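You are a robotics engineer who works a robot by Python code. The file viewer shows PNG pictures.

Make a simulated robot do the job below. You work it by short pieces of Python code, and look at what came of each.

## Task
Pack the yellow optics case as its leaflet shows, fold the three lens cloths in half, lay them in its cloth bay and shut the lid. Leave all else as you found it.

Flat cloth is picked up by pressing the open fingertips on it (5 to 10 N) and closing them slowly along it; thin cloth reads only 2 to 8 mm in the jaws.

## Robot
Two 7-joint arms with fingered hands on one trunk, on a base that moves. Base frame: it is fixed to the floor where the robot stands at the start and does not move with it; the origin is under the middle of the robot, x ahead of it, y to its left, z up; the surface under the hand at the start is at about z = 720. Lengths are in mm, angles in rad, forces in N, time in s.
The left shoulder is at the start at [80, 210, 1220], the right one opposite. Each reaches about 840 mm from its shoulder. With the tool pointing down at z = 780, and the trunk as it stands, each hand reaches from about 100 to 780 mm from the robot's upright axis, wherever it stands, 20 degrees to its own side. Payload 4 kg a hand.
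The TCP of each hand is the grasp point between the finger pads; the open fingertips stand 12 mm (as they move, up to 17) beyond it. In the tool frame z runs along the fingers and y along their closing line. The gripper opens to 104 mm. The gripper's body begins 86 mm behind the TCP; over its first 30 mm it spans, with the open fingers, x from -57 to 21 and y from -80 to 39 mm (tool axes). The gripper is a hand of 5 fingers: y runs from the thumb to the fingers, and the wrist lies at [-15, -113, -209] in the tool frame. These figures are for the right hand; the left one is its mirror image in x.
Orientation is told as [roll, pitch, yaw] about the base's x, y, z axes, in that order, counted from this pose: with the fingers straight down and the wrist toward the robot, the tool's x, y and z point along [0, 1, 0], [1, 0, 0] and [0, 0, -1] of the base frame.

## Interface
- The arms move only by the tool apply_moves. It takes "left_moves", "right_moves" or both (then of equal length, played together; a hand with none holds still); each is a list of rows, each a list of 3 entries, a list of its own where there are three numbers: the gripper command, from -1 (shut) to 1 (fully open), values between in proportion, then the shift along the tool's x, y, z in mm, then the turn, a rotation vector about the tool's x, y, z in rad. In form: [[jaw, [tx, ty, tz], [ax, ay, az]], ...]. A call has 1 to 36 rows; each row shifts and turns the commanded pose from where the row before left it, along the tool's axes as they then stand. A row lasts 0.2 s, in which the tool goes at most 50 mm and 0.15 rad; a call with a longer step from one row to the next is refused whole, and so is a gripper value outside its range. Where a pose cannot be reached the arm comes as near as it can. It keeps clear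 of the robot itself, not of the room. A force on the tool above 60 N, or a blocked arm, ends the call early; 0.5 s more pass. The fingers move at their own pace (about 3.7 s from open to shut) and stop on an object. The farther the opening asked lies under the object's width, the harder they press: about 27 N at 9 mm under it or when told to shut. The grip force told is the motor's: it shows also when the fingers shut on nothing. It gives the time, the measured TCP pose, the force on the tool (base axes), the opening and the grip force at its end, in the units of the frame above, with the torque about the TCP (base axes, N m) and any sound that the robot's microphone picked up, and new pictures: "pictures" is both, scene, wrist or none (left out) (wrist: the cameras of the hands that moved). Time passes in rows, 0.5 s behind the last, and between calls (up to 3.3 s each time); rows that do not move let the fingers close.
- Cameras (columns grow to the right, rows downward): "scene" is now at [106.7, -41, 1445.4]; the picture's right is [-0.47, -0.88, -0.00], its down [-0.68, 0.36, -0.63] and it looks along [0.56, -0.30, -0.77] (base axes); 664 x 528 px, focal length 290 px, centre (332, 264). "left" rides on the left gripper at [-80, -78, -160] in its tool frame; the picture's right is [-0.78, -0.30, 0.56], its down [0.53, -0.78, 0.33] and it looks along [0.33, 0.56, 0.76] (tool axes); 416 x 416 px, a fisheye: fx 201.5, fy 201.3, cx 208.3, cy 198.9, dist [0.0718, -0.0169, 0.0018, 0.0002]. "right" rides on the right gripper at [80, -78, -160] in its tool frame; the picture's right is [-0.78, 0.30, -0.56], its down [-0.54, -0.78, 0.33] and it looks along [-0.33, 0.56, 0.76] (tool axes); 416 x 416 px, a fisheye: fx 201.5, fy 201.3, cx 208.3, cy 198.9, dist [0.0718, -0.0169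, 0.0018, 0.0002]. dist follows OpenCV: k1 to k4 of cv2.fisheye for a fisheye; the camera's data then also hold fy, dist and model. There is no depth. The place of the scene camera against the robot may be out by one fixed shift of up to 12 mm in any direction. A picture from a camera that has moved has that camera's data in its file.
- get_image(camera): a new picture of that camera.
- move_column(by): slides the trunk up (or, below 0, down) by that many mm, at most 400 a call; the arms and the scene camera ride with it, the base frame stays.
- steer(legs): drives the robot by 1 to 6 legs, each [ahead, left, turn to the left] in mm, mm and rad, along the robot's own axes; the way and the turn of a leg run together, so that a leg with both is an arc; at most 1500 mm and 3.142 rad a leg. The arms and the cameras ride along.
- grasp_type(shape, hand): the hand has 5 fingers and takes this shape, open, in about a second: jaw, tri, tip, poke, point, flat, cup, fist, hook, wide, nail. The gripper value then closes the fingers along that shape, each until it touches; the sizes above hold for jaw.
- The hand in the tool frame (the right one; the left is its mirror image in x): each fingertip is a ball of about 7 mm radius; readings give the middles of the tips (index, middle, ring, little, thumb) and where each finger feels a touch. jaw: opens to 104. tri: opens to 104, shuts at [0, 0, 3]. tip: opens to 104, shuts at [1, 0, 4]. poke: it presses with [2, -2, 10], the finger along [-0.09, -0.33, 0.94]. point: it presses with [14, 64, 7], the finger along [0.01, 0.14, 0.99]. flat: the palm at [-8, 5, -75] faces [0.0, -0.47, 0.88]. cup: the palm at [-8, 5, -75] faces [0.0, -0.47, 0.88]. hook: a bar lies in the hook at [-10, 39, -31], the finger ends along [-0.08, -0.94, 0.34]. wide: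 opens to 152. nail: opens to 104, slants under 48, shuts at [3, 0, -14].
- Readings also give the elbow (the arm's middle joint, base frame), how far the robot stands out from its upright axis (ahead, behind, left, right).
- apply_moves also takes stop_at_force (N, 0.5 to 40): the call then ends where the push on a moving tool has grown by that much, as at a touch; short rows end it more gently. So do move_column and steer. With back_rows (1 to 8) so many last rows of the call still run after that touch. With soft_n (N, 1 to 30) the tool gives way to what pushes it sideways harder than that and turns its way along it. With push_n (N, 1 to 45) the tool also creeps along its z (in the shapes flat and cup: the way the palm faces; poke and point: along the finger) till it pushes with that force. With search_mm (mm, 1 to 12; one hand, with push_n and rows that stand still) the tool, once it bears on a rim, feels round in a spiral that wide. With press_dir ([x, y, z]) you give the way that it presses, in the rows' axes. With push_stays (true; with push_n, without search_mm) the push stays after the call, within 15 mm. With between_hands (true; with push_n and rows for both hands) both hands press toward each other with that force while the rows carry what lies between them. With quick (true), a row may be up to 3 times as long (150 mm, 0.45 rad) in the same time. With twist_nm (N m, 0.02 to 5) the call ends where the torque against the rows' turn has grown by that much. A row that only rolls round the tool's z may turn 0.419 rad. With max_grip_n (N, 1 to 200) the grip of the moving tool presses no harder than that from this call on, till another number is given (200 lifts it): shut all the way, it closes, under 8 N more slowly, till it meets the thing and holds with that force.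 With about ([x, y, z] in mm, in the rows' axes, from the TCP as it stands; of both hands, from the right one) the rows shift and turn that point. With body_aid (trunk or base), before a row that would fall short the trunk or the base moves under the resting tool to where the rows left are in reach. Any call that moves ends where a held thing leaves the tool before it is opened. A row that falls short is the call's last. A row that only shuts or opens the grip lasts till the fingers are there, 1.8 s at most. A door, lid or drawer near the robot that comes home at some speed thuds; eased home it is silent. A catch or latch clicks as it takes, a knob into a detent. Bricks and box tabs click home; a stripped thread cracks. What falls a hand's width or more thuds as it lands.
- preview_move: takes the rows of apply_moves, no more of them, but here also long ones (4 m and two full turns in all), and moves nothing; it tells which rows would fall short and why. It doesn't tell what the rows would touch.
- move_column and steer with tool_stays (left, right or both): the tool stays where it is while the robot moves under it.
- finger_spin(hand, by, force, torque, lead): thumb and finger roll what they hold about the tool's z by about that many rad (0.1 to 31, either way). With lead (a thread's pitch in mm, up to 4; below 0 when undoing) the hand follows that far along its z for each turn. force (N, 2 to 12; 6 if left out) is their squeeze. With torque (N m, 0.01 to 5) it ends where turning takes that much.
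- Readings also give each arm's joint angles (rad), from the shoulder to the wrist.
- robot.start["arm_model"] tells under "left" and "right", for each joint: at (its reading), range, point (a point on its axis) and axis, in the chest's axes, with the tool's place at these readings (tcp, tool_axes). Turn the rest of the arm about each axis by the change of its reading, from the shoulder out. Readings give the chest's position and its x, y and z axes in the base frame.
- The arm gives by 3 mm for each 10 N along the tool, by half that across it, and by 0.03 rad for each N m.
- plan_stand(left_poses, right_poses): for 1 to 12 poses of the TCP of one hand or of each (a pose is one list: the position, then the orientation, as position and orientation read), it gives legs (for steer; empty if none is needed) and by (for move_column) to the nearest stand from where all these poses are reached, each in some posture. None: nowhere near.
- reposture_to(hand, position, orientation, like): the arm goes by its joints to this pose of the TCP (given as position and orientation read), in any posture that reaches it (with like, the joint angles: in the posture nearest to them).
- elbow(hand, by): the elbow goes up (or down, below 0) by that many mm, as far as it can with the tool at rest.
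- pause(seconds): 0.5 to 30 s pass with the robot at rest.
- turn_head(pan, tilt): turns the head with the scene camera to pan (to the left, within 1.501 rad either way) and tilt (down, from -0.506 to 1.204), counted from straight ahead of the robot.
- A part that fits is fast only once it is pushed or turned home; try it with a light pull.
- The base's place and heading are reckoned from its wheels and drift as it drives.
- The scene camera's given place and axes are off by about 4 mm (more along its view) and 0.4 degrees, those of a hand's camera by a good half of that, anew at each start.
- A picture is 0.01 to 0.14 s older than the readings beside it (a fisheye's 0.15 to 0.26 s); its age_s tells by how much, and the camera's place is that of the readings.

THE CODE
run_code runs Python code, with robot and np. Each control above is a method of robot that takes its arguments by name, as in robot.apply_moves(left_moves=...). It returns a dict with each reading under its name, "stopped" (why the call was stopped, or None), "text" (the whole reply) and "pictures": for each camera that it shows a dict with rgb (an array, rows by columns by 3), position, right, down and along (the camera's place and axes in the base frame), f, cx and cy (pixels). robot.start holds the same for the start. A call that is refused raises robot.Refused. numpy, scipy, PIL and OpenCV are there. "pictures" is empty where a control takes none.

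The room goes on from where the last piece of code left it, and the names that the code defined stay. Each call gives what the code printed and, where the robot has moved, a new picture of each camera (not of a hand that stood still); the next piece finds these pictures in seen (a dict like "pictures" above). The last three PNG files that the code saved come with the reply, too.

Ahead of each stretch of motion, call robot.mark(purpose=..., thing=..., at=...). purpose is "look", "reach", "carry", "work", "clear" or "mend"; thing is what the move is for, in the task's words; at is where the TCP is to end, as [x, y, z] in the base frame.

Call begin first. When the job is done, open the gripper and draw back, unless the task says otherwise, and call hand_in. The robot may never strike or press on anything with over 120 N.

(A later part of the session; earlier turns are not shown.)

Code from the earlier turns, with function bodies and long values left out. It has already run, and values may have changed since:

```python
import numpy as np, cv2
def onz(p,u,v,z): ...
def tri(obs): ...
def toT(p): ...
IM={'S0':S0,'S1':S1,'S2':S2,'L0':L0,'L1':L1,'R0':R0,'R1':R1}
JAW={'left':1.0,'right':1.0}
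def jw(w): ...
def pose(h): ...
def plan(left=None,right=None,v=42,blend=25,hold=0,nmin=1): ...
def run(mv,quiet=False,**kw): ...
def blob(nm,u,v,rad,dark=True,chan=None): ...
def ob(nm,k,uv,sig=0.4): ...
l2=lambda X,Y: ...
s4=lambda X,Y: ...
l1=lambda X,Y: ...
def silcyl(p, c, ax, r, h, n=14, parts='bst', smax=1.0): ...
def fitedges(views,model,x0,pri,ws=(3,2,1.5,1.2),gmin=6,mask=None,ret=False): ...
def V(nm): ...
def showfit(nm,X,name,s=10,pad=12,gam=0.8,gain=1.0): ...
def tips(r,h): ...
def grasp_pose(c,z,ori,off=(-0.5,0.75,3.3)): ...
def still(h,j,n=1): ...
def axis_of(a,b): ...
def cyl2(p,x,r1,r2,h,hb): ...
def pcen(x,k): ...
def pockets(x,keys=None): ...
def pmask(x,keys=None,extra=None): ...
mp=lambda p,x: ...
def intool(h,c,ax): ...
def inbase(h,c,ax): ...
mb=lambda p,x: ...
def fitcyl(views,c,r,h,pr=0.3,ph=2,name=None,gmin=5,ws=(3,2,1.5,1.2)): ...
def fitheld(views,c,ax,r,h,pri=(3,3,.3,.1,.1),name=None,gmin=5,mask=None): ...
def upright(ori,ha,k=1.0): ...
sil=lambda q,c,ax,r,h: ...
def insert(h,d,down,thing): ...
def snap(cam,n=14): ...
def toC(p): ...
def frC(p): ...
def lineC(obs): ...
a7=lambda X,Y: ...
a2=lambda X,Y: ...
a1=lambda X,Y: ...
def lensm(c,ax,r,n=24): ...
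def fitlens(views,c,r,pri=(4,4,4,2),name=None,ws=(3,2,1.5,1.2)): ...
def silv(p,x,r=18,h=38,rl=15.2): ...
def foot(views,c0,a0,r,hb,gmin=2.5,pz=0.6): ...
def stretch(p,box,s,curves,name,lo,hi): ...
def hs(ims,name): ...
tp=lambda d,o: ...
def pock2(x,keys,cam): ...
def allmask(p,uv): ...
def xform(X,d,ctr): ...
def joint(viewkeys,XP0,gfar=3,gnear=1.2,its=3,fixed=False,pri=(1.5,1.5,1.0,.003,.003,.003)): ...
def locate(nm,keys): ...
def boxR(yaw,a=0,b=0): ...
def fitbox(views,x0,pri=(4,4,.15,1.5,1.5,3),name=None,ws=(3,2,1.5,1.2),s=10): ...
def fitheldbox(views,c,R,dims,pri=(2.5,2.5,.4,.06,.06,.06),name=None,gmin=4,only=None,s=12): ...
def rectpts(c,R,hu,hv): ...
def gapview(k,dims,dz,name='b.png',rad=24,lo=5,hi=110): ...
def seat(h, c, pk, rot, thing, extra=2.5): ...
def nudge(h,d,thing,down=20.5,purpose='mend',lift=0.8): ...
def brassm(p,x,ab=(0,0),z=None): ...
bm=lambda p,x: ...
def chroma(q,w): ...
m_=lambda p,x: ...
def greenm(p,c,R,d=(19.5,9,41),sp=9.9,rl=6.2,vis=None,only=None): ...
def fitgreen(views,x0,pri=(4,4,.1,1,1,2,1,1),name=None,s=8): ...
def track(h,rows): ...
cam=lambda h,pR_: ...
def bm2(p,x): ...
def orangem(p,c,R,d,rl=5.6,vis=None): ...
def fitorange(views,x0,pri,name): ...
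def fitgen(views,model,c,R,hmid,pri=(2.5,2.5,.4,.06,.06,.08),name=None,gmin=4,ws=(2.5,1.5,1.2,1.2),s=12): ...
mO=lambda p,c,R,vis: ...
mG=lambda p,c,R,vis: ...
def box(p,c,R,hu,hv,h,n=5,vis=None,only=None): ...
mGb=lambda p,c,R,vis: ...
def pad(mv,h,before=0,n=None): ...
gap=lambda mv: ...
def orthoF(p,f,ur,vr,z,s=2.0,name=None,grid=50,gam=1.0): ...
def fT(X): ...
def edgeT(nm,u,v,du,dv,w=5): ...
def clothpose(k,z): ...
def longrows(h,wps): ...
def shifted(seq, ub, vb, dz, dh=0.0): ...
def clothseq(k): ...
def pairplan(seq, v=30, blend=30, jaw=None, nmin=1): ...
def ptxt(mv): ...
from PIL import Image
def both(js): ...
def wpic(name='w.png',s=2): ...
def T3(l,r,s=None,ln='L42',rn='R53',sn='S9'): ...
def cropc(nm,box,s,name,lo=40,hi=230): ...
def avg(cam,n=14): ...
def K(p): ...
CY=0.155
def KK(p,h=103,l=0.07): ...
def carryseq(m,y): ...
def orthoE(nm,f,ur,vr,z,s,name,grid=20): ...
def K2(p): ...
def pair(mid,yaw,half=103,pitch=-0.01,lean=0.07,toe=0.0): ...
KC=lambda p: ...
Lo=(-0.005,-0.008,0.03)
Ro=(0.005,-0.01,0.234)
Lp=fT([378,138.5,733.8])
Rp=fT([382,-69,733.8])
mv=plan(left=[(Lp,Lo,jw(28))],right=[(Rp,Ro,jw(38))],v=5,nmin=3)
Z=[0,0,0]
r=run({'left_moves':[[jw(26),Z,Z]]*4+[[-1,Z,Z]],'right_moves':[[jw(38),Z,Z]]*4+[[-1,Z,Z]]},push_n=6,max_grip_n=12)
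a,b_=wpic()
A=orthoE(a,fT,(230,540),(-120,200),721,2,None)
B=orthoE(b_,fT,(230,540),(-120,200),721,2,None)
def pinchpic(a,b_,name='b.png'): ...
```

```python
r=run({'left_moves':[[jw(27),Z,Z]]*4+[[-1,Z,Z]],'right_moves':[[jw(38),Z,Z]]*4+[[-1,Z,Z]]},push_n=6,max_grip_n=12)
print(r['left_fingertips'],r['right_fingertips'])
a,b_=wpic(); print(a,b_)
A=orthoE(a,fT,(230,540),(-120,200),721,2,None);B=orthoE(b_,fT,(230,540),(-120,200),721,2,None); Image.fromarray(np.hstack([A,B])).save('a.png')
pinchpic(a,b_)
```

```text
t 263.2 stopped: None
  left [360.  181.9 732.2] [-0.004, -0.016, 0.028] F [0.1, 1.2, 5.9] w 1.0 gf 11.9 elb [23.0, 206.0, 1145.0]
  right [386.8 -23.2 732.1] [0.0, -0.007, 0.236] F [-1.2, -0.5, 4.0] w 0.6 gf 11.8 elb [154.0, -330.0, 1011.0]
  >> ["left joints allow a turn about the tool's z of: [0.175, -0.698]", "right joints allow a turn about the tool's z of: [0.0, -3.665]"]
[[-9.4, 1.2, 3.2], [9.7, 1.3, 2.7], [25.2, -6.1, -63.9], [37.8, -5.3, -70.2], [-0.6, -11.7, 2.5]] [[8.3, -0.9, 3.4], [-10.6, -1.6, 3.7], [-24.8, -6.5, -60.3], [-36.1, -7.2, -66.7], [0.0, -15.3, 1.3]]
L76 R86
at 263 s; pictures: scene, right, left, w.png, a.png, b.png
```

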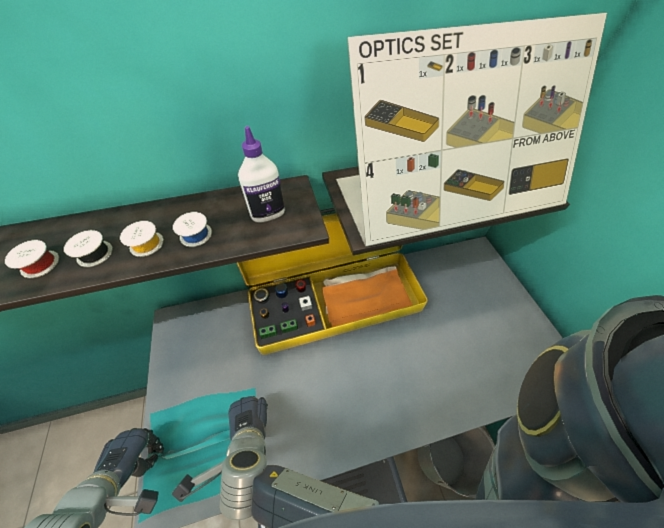

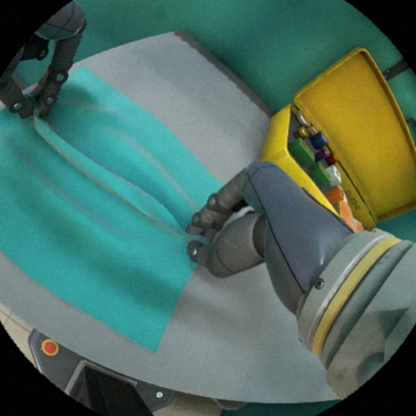

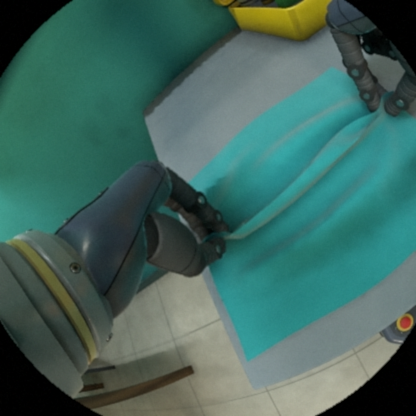

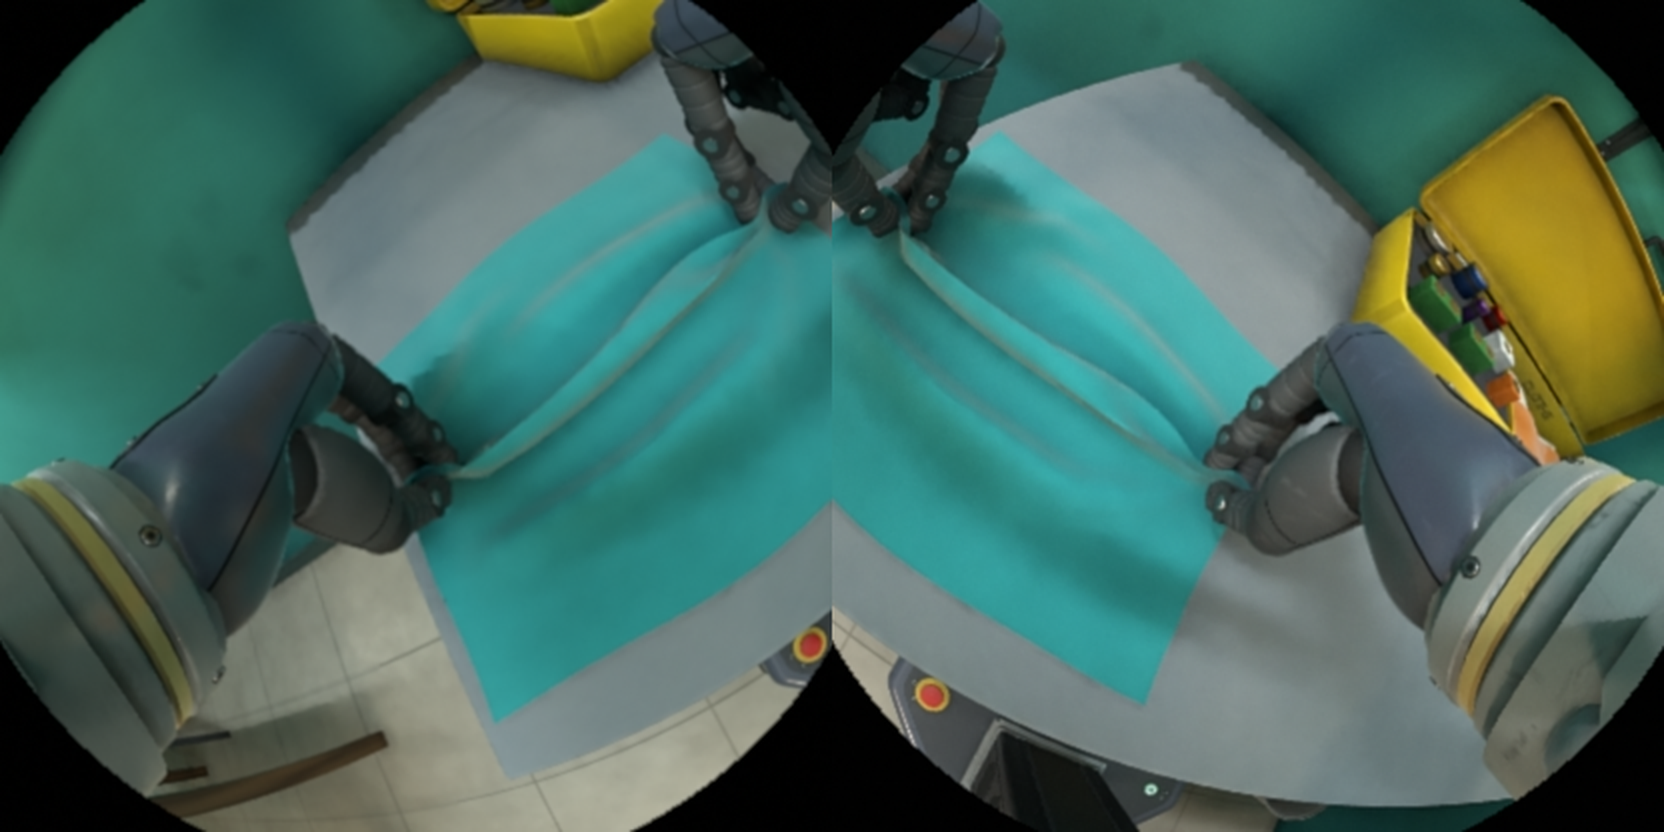

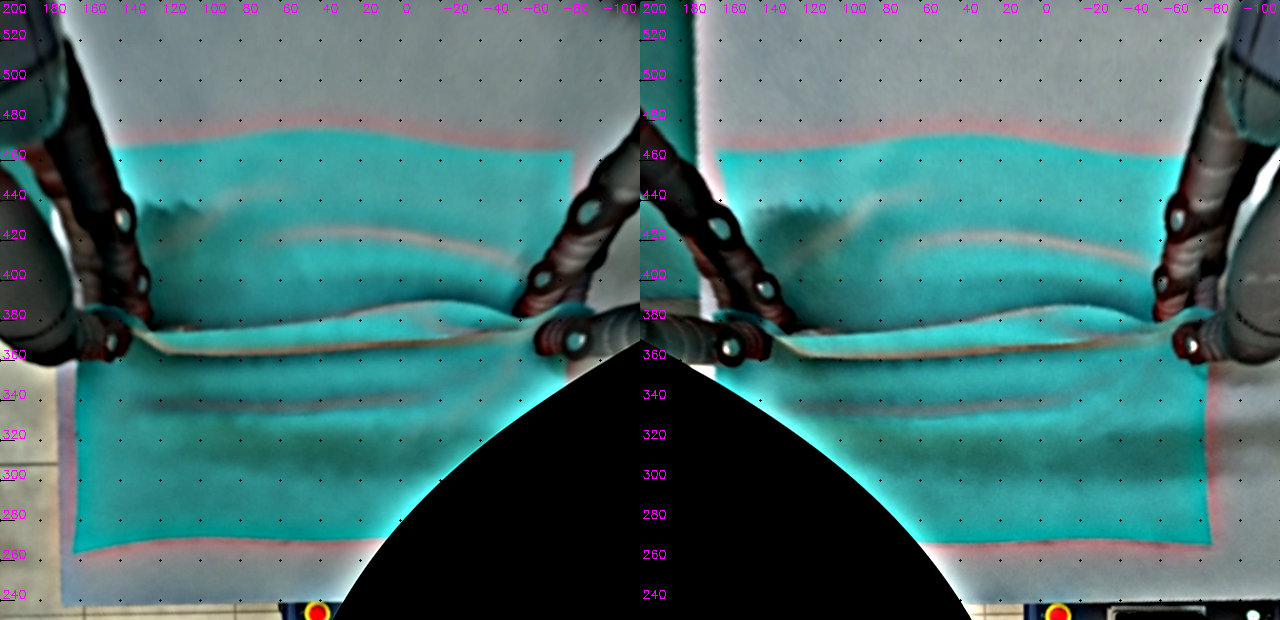

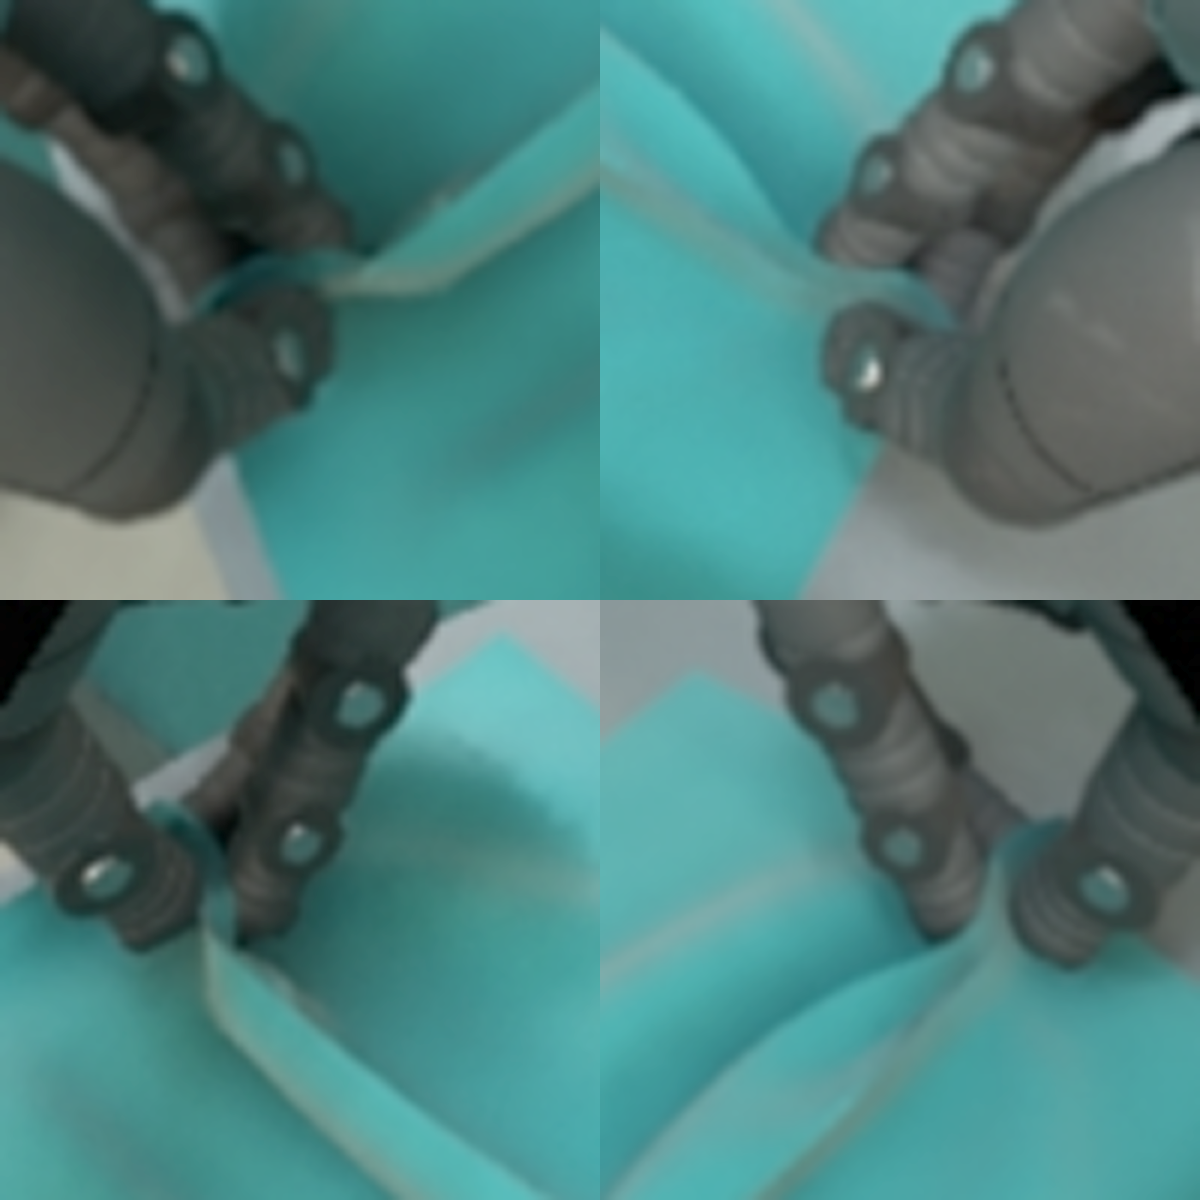

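```python
pl,ol=pose('left'); pr,orr=pose('right')
m=(pl+pr)/2; d=pl-pr; y=np.arctan2(d[1],d[0])-np.pi/2; H=np.linalg.norm(d[:2])/2; print(m,y,H)
m2=m+[4,0,62]
robot.mark(purpose='work',thing='teal lens cloth (fold in half)',at=[float(x) for x in pair(m2,y)[1][0]])
mv=pairplan([(m2,y,dict(half=102.7,lean=0.035,pitch=-0.02,toe=0.09))],v=12,jaw=[-1]); print(gap(mv),ptxt(mv))
r=run(mv)
print(r['left_fingertips'],r['right_fingertips'])
a,b_=wpic(); print(a,b_,toT(pose('left')[0]),toT(pose('right')[0]))
A=orthoF(a,fT,(270,520),(-120,190),721,2.2,None,grid=20);B=orthoF(b_,fT,(270,520),(-120,190),721,2.2,None,grid=20); Image.fromarray(np.hstack([A,B])).save('a.png')
```

```text
[373.4   79.35 732.15] 0.1299318136802312 103.42176995197867
65.25476329606052 every row is in reach
t 265.5 stopped: None
  left [363.7 181.3 791.8] [-0.033, -0.016, 0.037] F [-0.7, 1.1, 0.4] w 0.3 gf 11.6 elb [2.0, 202.0, 1175.0]
  right [391.7 -23.3 792.7] [0.035, -0.021, 0.218] F [0.9, -0.8, -1.5] w 0.0 gf 12.0 elb [149.0, -342.0, 1010.0]
  >> ["left joints allow a turn about the tool's z of: [0.0, -0.873]", "right joints allow a turn about the tool's z of: [0.0, -4.363]"]
[[-9.4, 1.2, 3.2], [8.8, 2.9, 3.2], [25.5, -4.2, -66.1], [37.1, -4.9, -70.3], [-0.6, -11.7, 2.5]] [[9.3, -1.5, 3.9], [-12.0, -2.6, 2.9], [-25.3, -4.5, -66.1], [-36.5, -5.2, -69.3], [0.2, -14.6, 2.8]]
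L77 R87 [382.65 136.84 791.8 ] [386.16 -69.64 792.7 ]
at 265 s; pictures: scene, right, left, w.png, a.png
```

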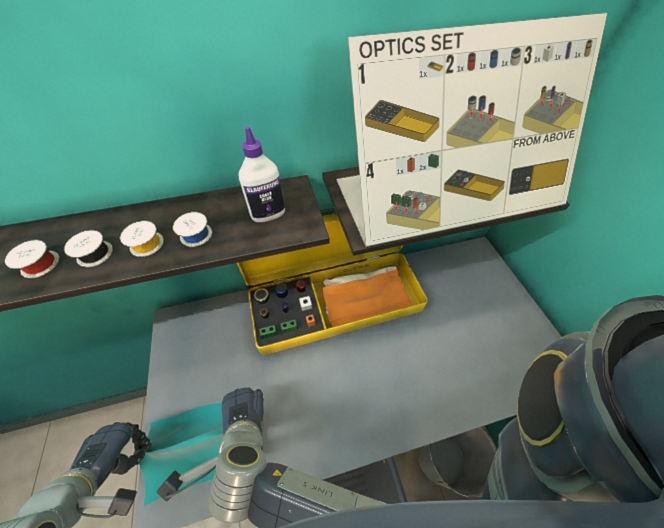

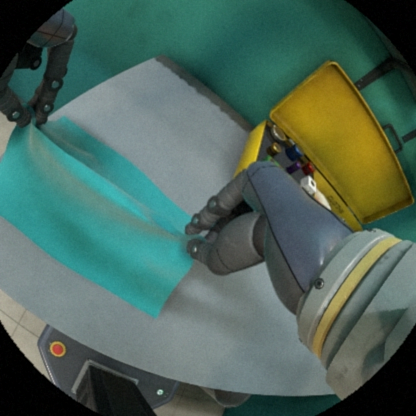

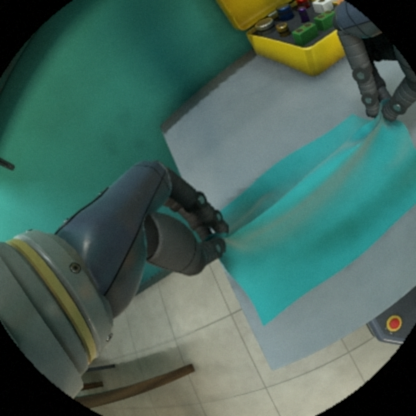

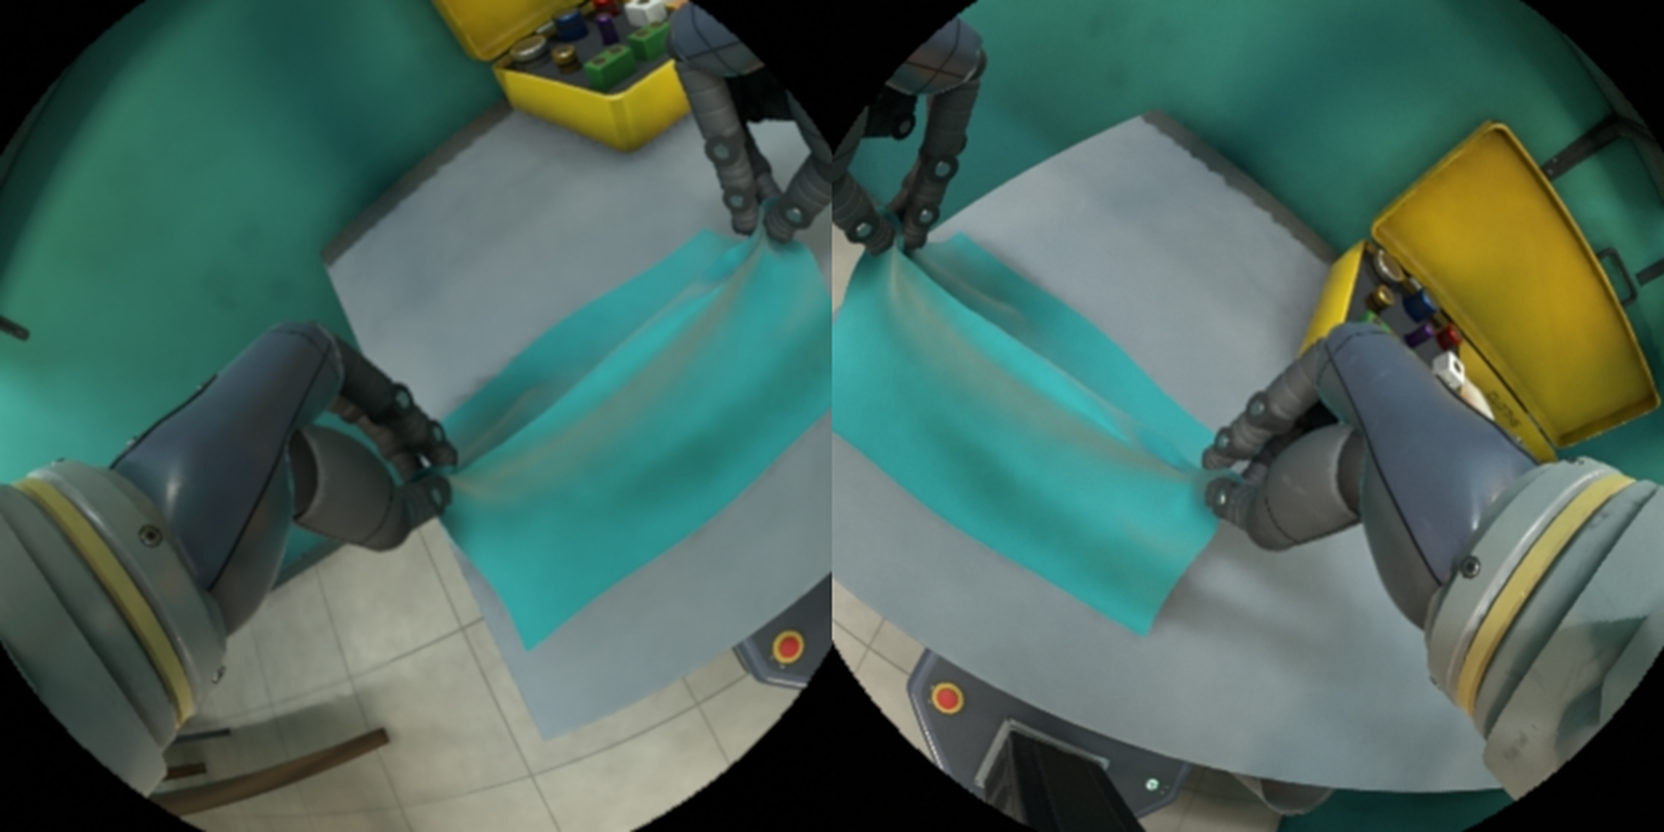

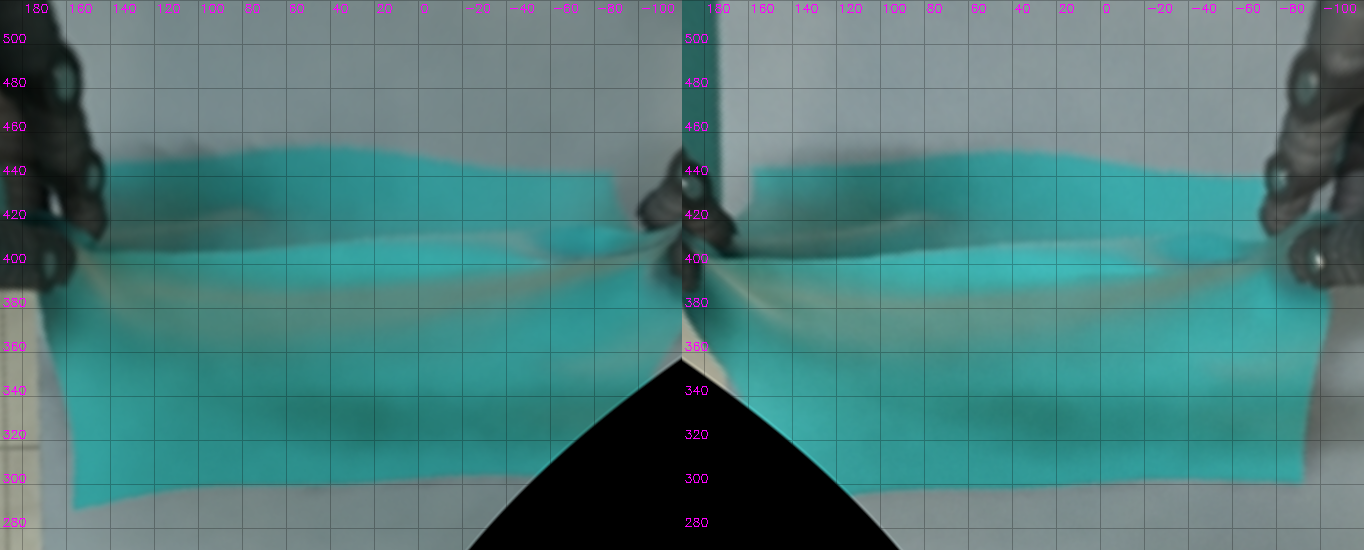

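```python
m=(pose('left')[0]+pose('right')[0])/2; mc=toC(m); print(mc)
KC=lambda p,t=0.04,l=0.06:dict(half=103,pitch=p,lean=l,toe=t)
seq=[(frC([mc[0]+10,mc[1]-6,862]),0.135,KC(-0.03,0.08,0.045)),(frC([mc[0]+35,0,868]),0.145,KC(-0.05,0.05)),(frC([-185,-215,868]),CY,KC(-0.08,0.02)),(frC([-135,-237,868]),CY,KC(-0.1,0.0,0.065)),(frC([-58,-237,862]),CY,K2(-0.12))]
mv=pairplan(seq,v=27,blend=45,jaw=[-1]*5)
d=[np.linalg.norm(a_[0]-b_[0]) for a_,b_ in zip(track('left',mv['left_moves']),track('right',mv['right_moves']))]; print(len(d),np.round(d,1),gap(mv),ptxt(mv))
print([toC(0.5*(a_[0]+b_[0])).round(0).tolist() for a_,b_ in zip(track('left',mv['left_moves']),track('right',mv['right_moves']))])
```

```text
[-238.01  237.98  792.25]
27 [206.5 206.4 206.4 206.6 206.8 206.8 206.7 206.7 206.6 206.6 206.5 206.5 206.4 206.4 206.4 206.3 206.3 206.2 206.2 206.1 206.1 206.  206.  206.  206.  206.  206. ] 67.12323743972229 every row is in reach
[[-237.0, 237.0, 799.0], [-234.0, 236.0, 817.0], [-231.0, 231.0, 840.0], [-228.0, 220.0, 856.0], [-225.0, 199.0, 862.0], [-222.0, 173.0, 863.0], [-219.0, 147.0, 864.0], [-216.0, 121.0, 865.0], [-213.0, 95.0, 866.0], [-210.0, 69.0, 866.0], [-208.0, 43.0, 867.0], [-205.0, 17.0, 867.0], [-202.0, -9.0, 868.0], [-200.0, -35.0, 868.0], [-198.0, -61.0, 868.0], [-196.0, -87.0, 868.0], [-194.0, -113.0, 868.0], [-191.0, -139.0, 868.0], [-189.0, -165.0, 868.0], [-186.0, -190.0, 868.0], [-176.0, -211.0, 868.0], [-158.0, -225.0, 868.0], [-134.0, -233.0, 867.0], [-109.0, -236.0, 866.0], [-83.0, -237.0, 864.0], [-65.0, -237.0, 863.0], [-58.0, -237.0, 862.0]]
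at 265 s; pictures: scene
```

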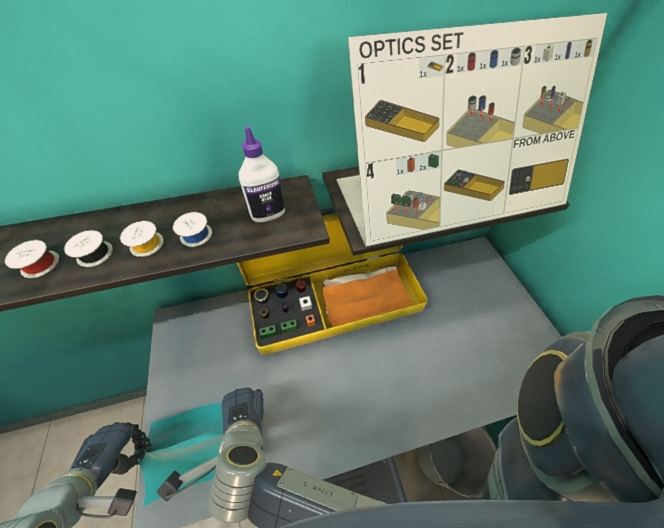

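```python
robot.mark(purpose='carry',thing='teal lens cloth',at=[float(x) for x in pair(frC([47,-237,757]),CY)[1][0]])
r=run(mv)
print(r['left_joint angles'],r['right_joint angles'])
a,b_=wpic(); print(a,b_)
```

```text
t 272.0 stopped: None
  left [ 613.3 -260.4  861.4] [-0.066, -0.12, 0.152] F [-0.3, 0.5, 0.7] w 0.3 gf 11.9 elb [193.0, -140.0, 1030.0]
  right [ 645.7 -462.9  862.4] [0.063, -0.117, 0.159] F [0.2, -1.4, -0.2] w 0.0 gf 12.0 elb [220.0, -480.0, 997.0]
  >> ["left joints allow a turn about the tool's z of: [1.571, -1.396]", "right joints allow a turn about the tool's z of: [1.92, -1.396]"]
[1.401, -0.604, -1.894, 1.388, -0.991, -0.935, 0.726] [-1.124, -0.325, 1.424, 1.765, 0.616, -0.993, -0.337]
L78 R88
at 272 s; pictures: scene, right, left, w.png
```

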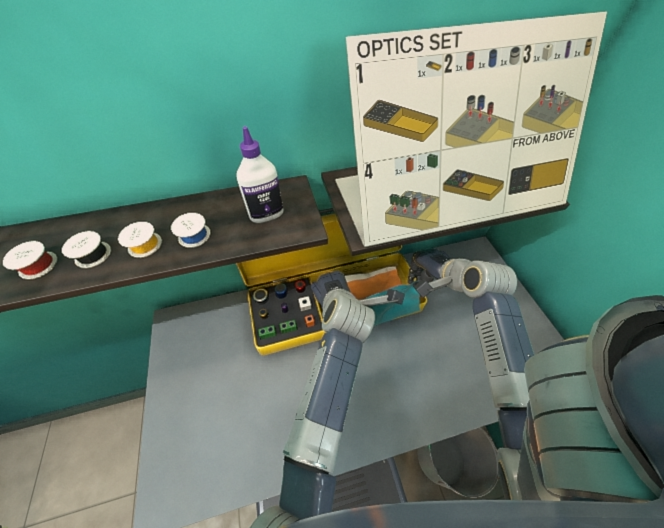

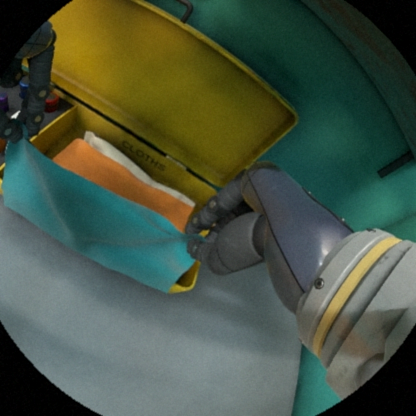

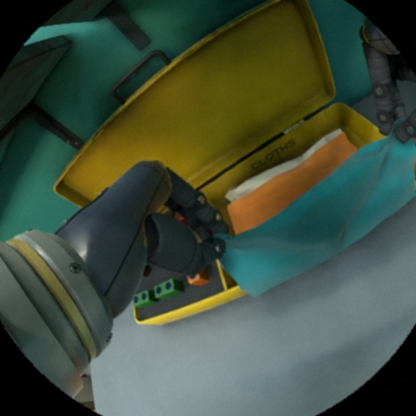

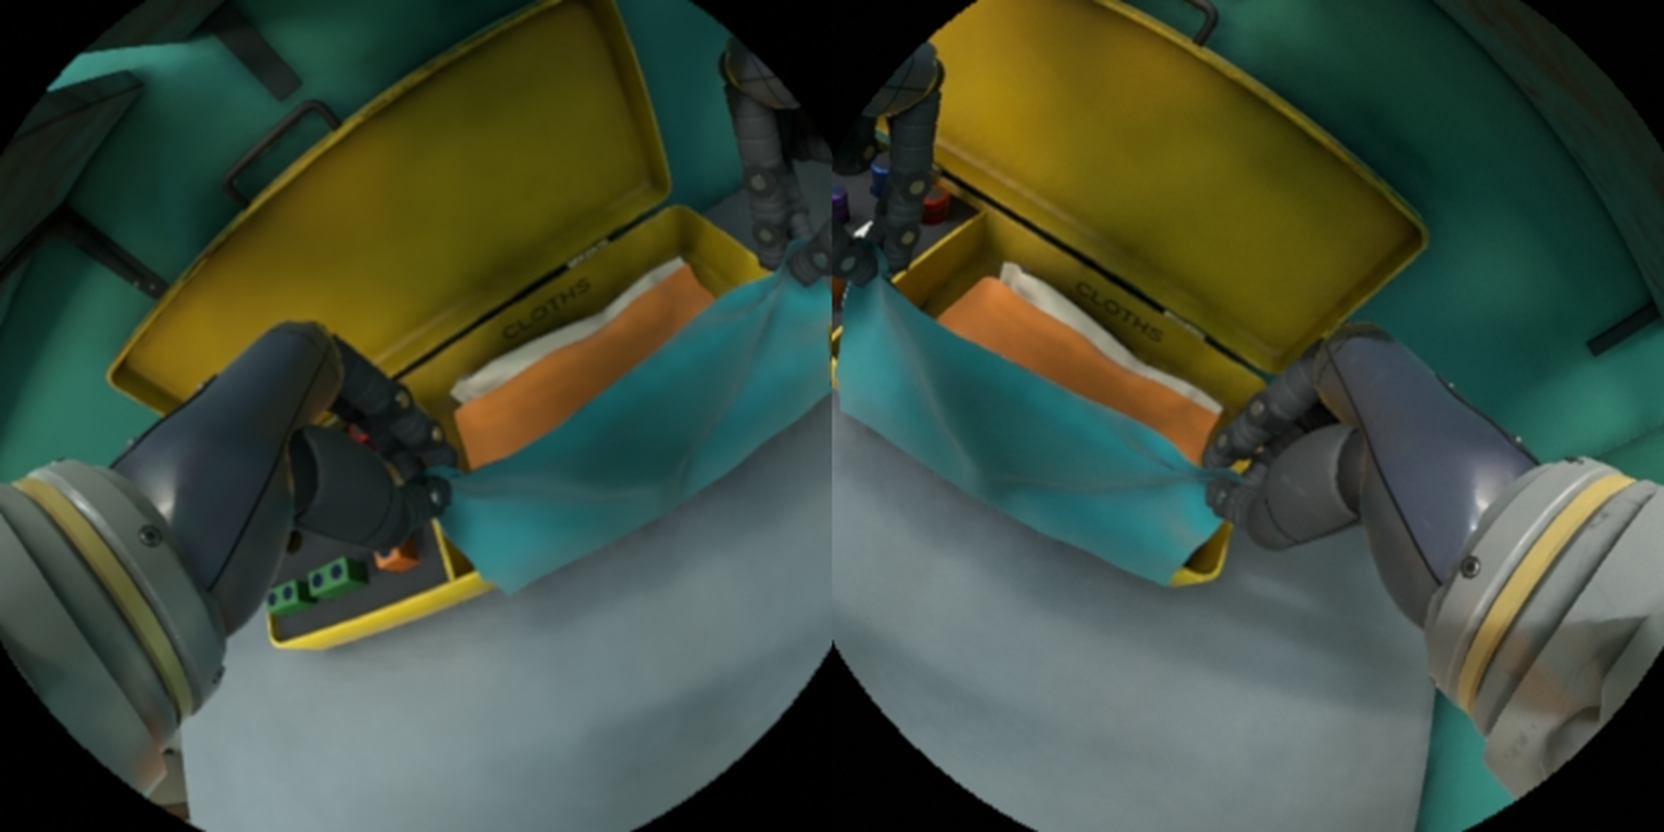

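```python
L,R=V('L78'),V('R88')
X,e=tri([(L,254.5,297.5),(R,4,205)]); print(toC(X).round(1),e, toC(pose('left')[0]))
print(toC(onz(R,169,292,750)))
seq=[(frC([-15,-237,845]),CY,K2(-0.14)),(frC([25,-237,805]),CY,K2(-0.17)),(frC([48,-237,760]),CY,K2(-0.2))]
mv=pairplan(seq,v=13,blend=20,jaw=[-1]*3)
print(len(mv['left_moves']),gap(mv),ptxt(mv))
```

```text
[-101.5 -108.5  730.4] [array([-0.1, -0.4]), array([-0.2,  0.3])] [ -57.63 -133.73  861.4 ]
[ -94.77 -367.46  750.  ]
14 66.76184966733821 left hand would fall short: row 13, 14 (row 13: joint 1 at its end (1 is at the shoulder); short by 6.0 mm and 0.0 rad; another posture of the arm reaches the last pose; with body_aid the robot looks for a place from which the rows are in reach)
at 272 s; pictures: scene
```

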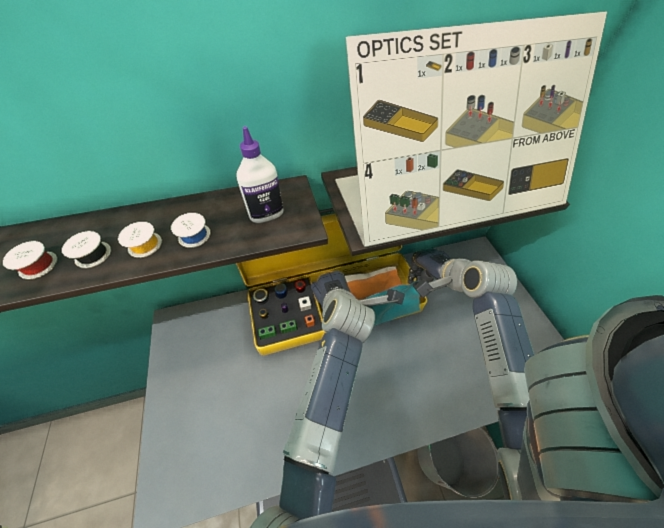

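```python
for p,t in [(-0.3,0),(-0.3,0.08),(-0.36,0.0),(-0.36,0.1),(-0.42,0.0)]:
    seq=[(frC([-15,-237,845]),CY,dict(half=103,pitch=0.5*(p-0.1),lean=0.065,toe=t/2)),(frC([25,-237,805]),CY,dict(half=103,pitch=p*0.85,lean=0.065,toe=t*0.8)),(frC([53,-237,759]),CY,dict(half=103,pitch=p,lean=0.065,toe=t))]
    mv=pairplan(seq,v=13,blend=20,jaw=[-1]*3)
    print(p,t,len(mv['left_moves']),round(gap(mv)),ptxt(mv)[:150])
print(np.round(robot.start['arm_model']['left']['range'],2).tolist())
```

```text
-0.3 0 15 67 left hand would fall short: row 14 (row 14: joint 1 at its end (1 is at the shoulder); short by 4.0 mm and 0.0 rad; another posture of the arm reaches
-0.3 0.08 15 67 left hand would fall short: row 15 (row 15: joint 1 at its end (1 is at the shoulder); short by 4.0 mm and 0.0 rad; another posture of the arm reaches
-0.36 0.0 15 67 every row is in reach
-0.36 0.1 15 68 every row is in reach
-0.42 0.0 15 67 every row is in reach
[[-1.87, 1.87], [-1.15, 2.16], [-2.57, 2.57], [0.03, 2.57], [-2.86, 2.86], [-2.01, 2.01], [-3.0, 3.0]]
at 272 s; pictures: scene
```

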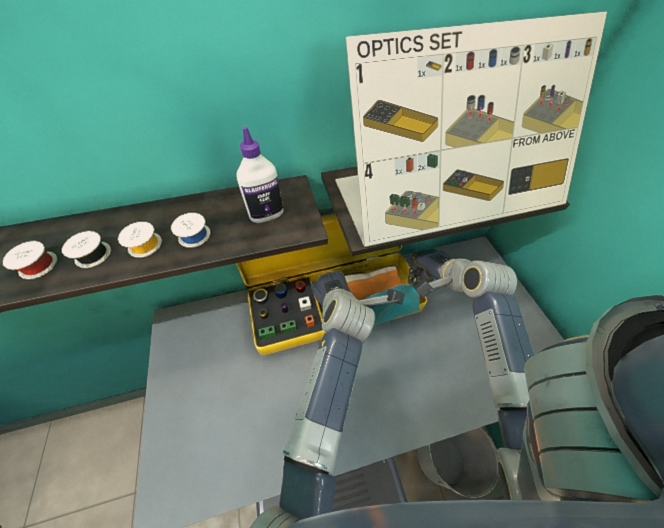

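```python
p=-0.38
seq=[(frC([-15,-237,845]),CY,K2(-0.24)),(frC([25,-237,805]),CY,K2(-0.32)),(frC([53,-237,759]),CY,K2(p))]
mv=pairplan(seq,v=13,blend=20,jaw=[-1]*3); print(ptxt(mv))
r=run(mv)
a,b_=wpic(); print(a,b_)
A=orthoE(a,frC,(-100,100),(-400,-80),734,3.2,'a.png');B=orthoE(b_,frC,(-100,100),(-400,-80),734,3.2,'b.png')
```

```text
every row is in reach
t 275.6 stopped: None
  left [ 721.2 -242.5  760.6] [-0.065, -0.379, 0.16] F [-0.6, 1.4, 0.9] w 0.3 gf 11.7 elb [285.0, -180.0, 1069.0]
  right [ 754.1 -447.6  759.1] [0.068, -0.381, 0.154] F [0.1, 0.0, 0.6] w 0.0 gf 12.2 elb [294.0, -526.0, 1011.0]
  >> ["left joints allow a turn about the tool's z of: [0.524, 0.0]", "right joints allow a turn about the tool's z of: [0.0, 0.0]"]
L79 R89
at 276 s; pictures: scene, right, left, w.png, a.png, b.png
```

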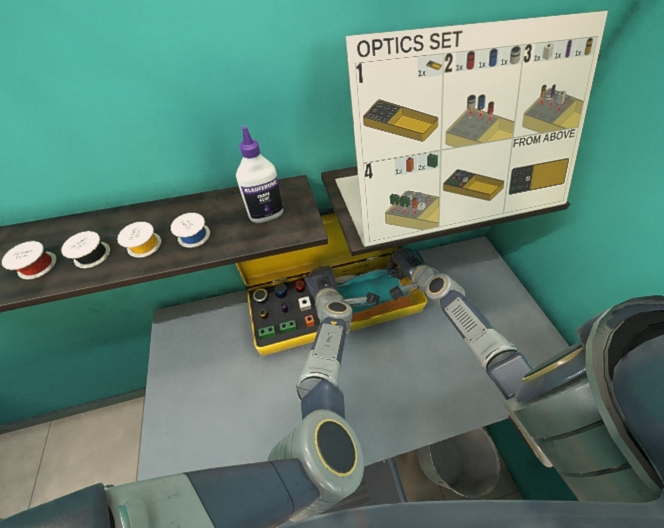

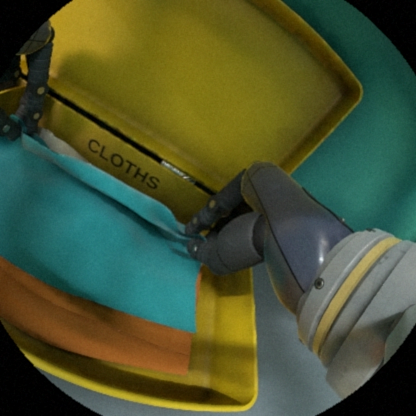

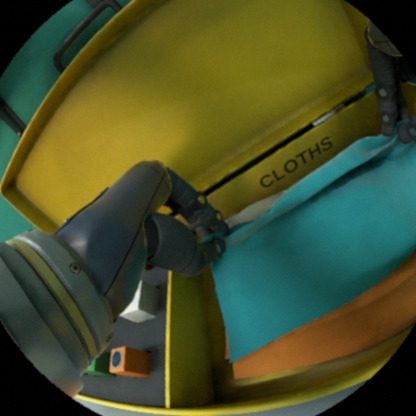

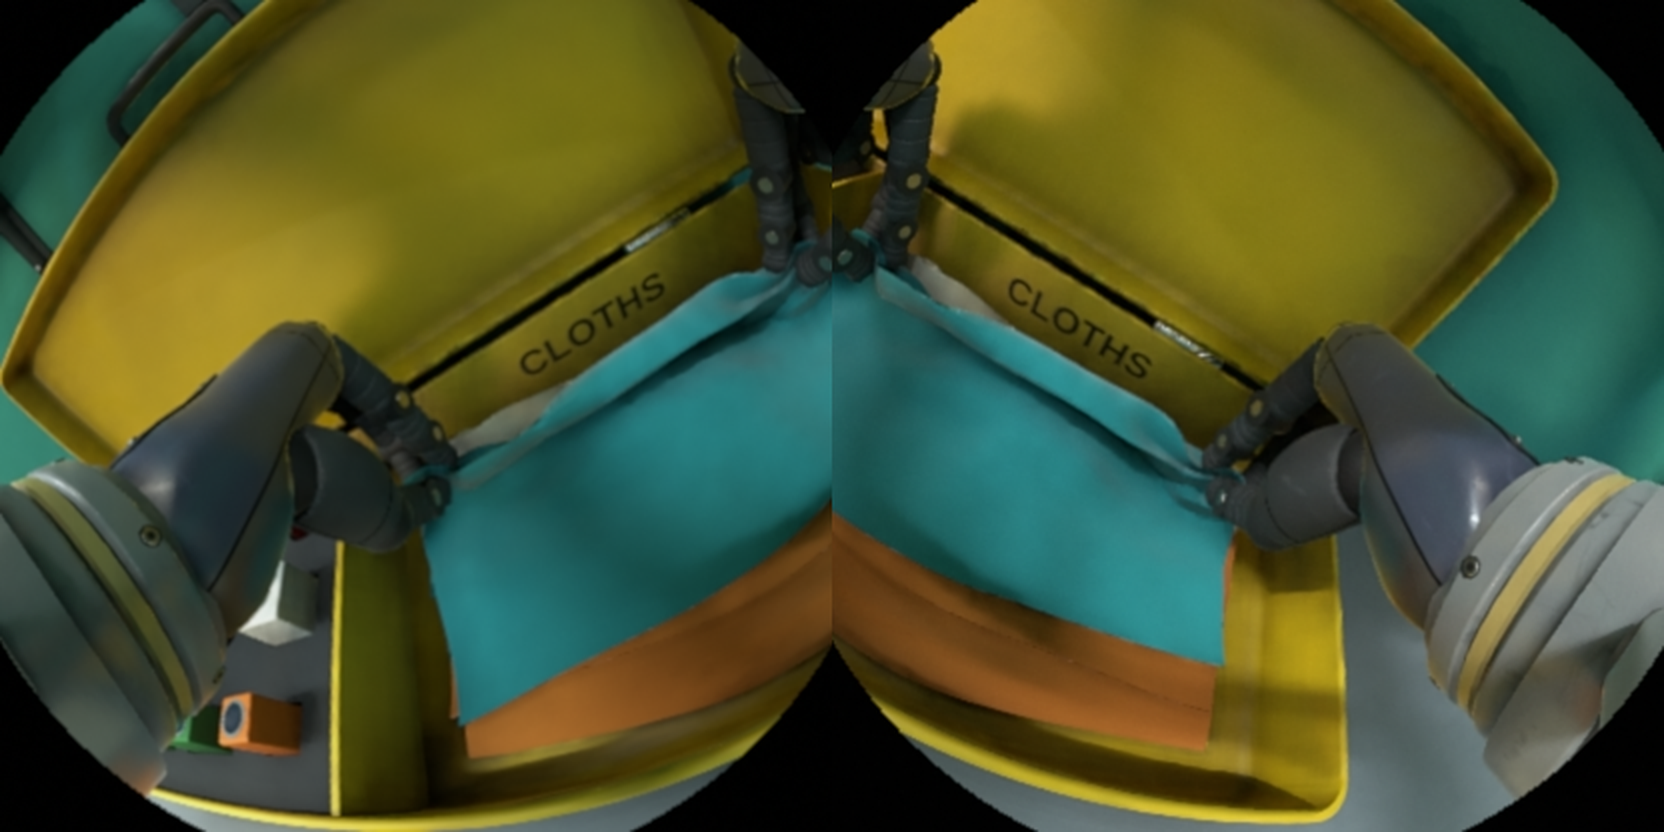

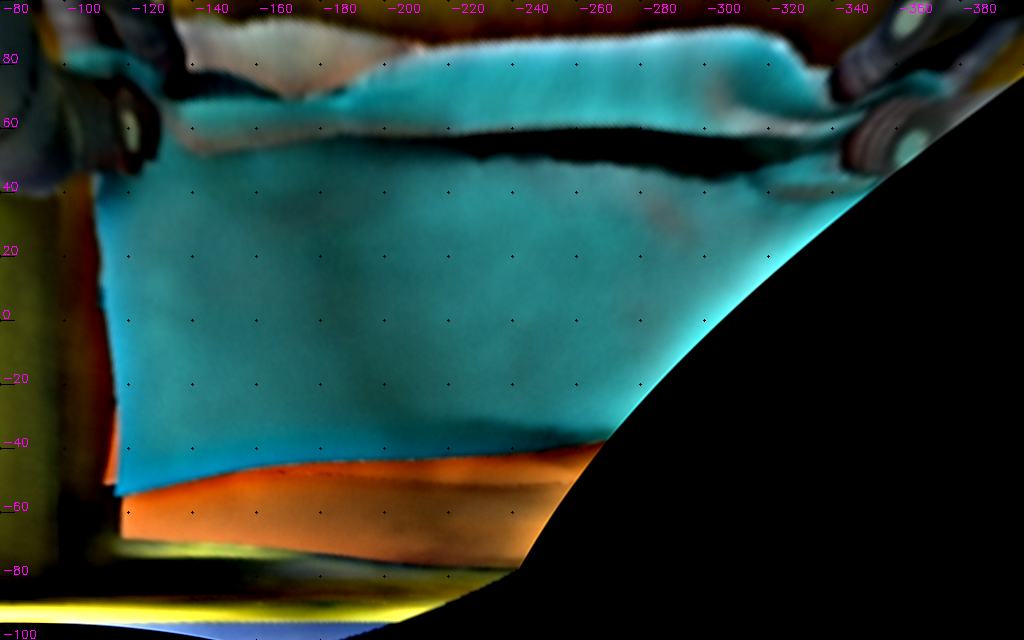

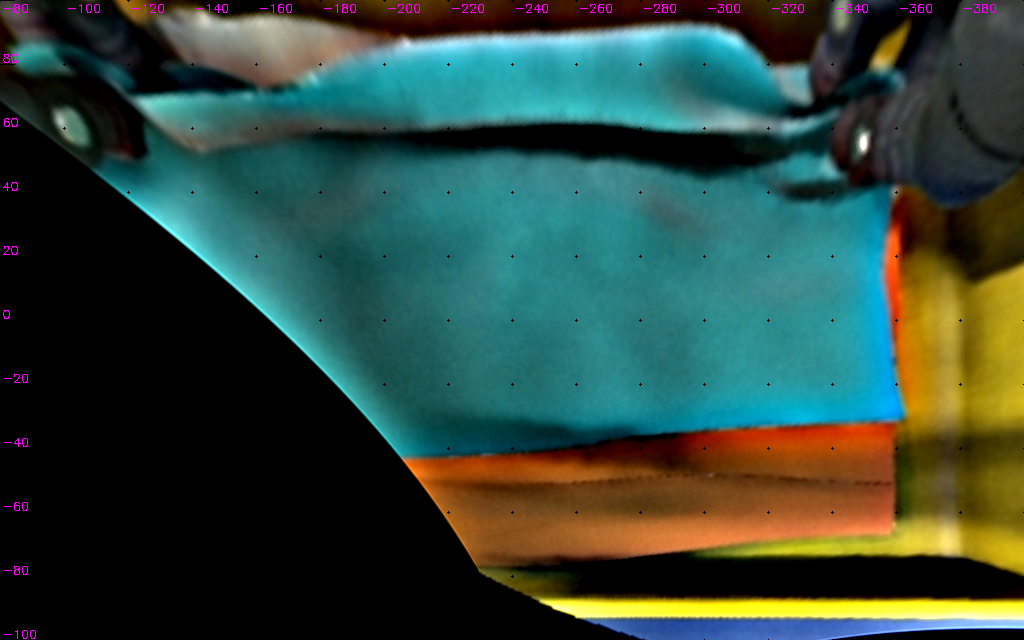

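```python
robot.mark(purpose='clear',thing='teal lens cloth',at=[float(x) for x in frC([0,-340,830])])
r=run(both([jw(14)]))
seq=[(frC([44,-237,792]),CY,K2(-0.38)),(frC([0,-237,830]),CY,K2(-0.4))]
mv=pairplan(seq,v=17,blend=15,jaw=[jw(16),jw(24)]); print(ptxt(mv))
r=run(mv)
a,b_=wpic(); print(a,b_)
A=orthoF(a,frC,(-100,100),(-400,-80),738,3.2,'a.png',grid=20,gam=0.8);B=orthoF(b_,frC,(-100,100),(-400,-80),738,3.2,'b.png',grid=20,gam=0.8)
```

```text
t 276.9 stopped: None
  left [ 721.5 -241.7  760.9] [-0.063, -0.379, 0.161] F [-1.6, 2.0, 0.9] w 13.2 gf 0.1 elb [285.0, -181.0, 1069.0]
  right [ 754.1 -447.6  759.1] [0.068, -0.381, 0.154] F [0.4, 0.0, 0.3] w 15.3 gf 0.0 elb [294.0, -526.0, 1011.0]
  >> ["left joints allow a turn about the tool's z of: [0.524, 0.0]", "right joints allow a turn about the tool's z of: [0.0, 0.0]"]
every row is in reach
t 278.9 stopped: None
  left [ 670.2 -251.9  829.8] [-0.068, -0.396, 0.152] F [0.4, 1.9, -0.9] w 22.4 gf 0.0 elb [211.0, -222.0, 1107.0]
  right [ 701.9 -455.   830.2] [0.065, -0.396, 0.154] F [0.3, -0.3, -1.3] w 23.5 gf 0.0 elb [223.0, -482.0, 997.0]
  >> ["left joints allow a turn about the tool's z of: [0.698, -1.047]", "right joints allow a turn about the tool's z of: [0.349, -1.222]"]
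L80 R90
at 279 s; pictures: scene, right, left, w.png, a.png, b.png
```

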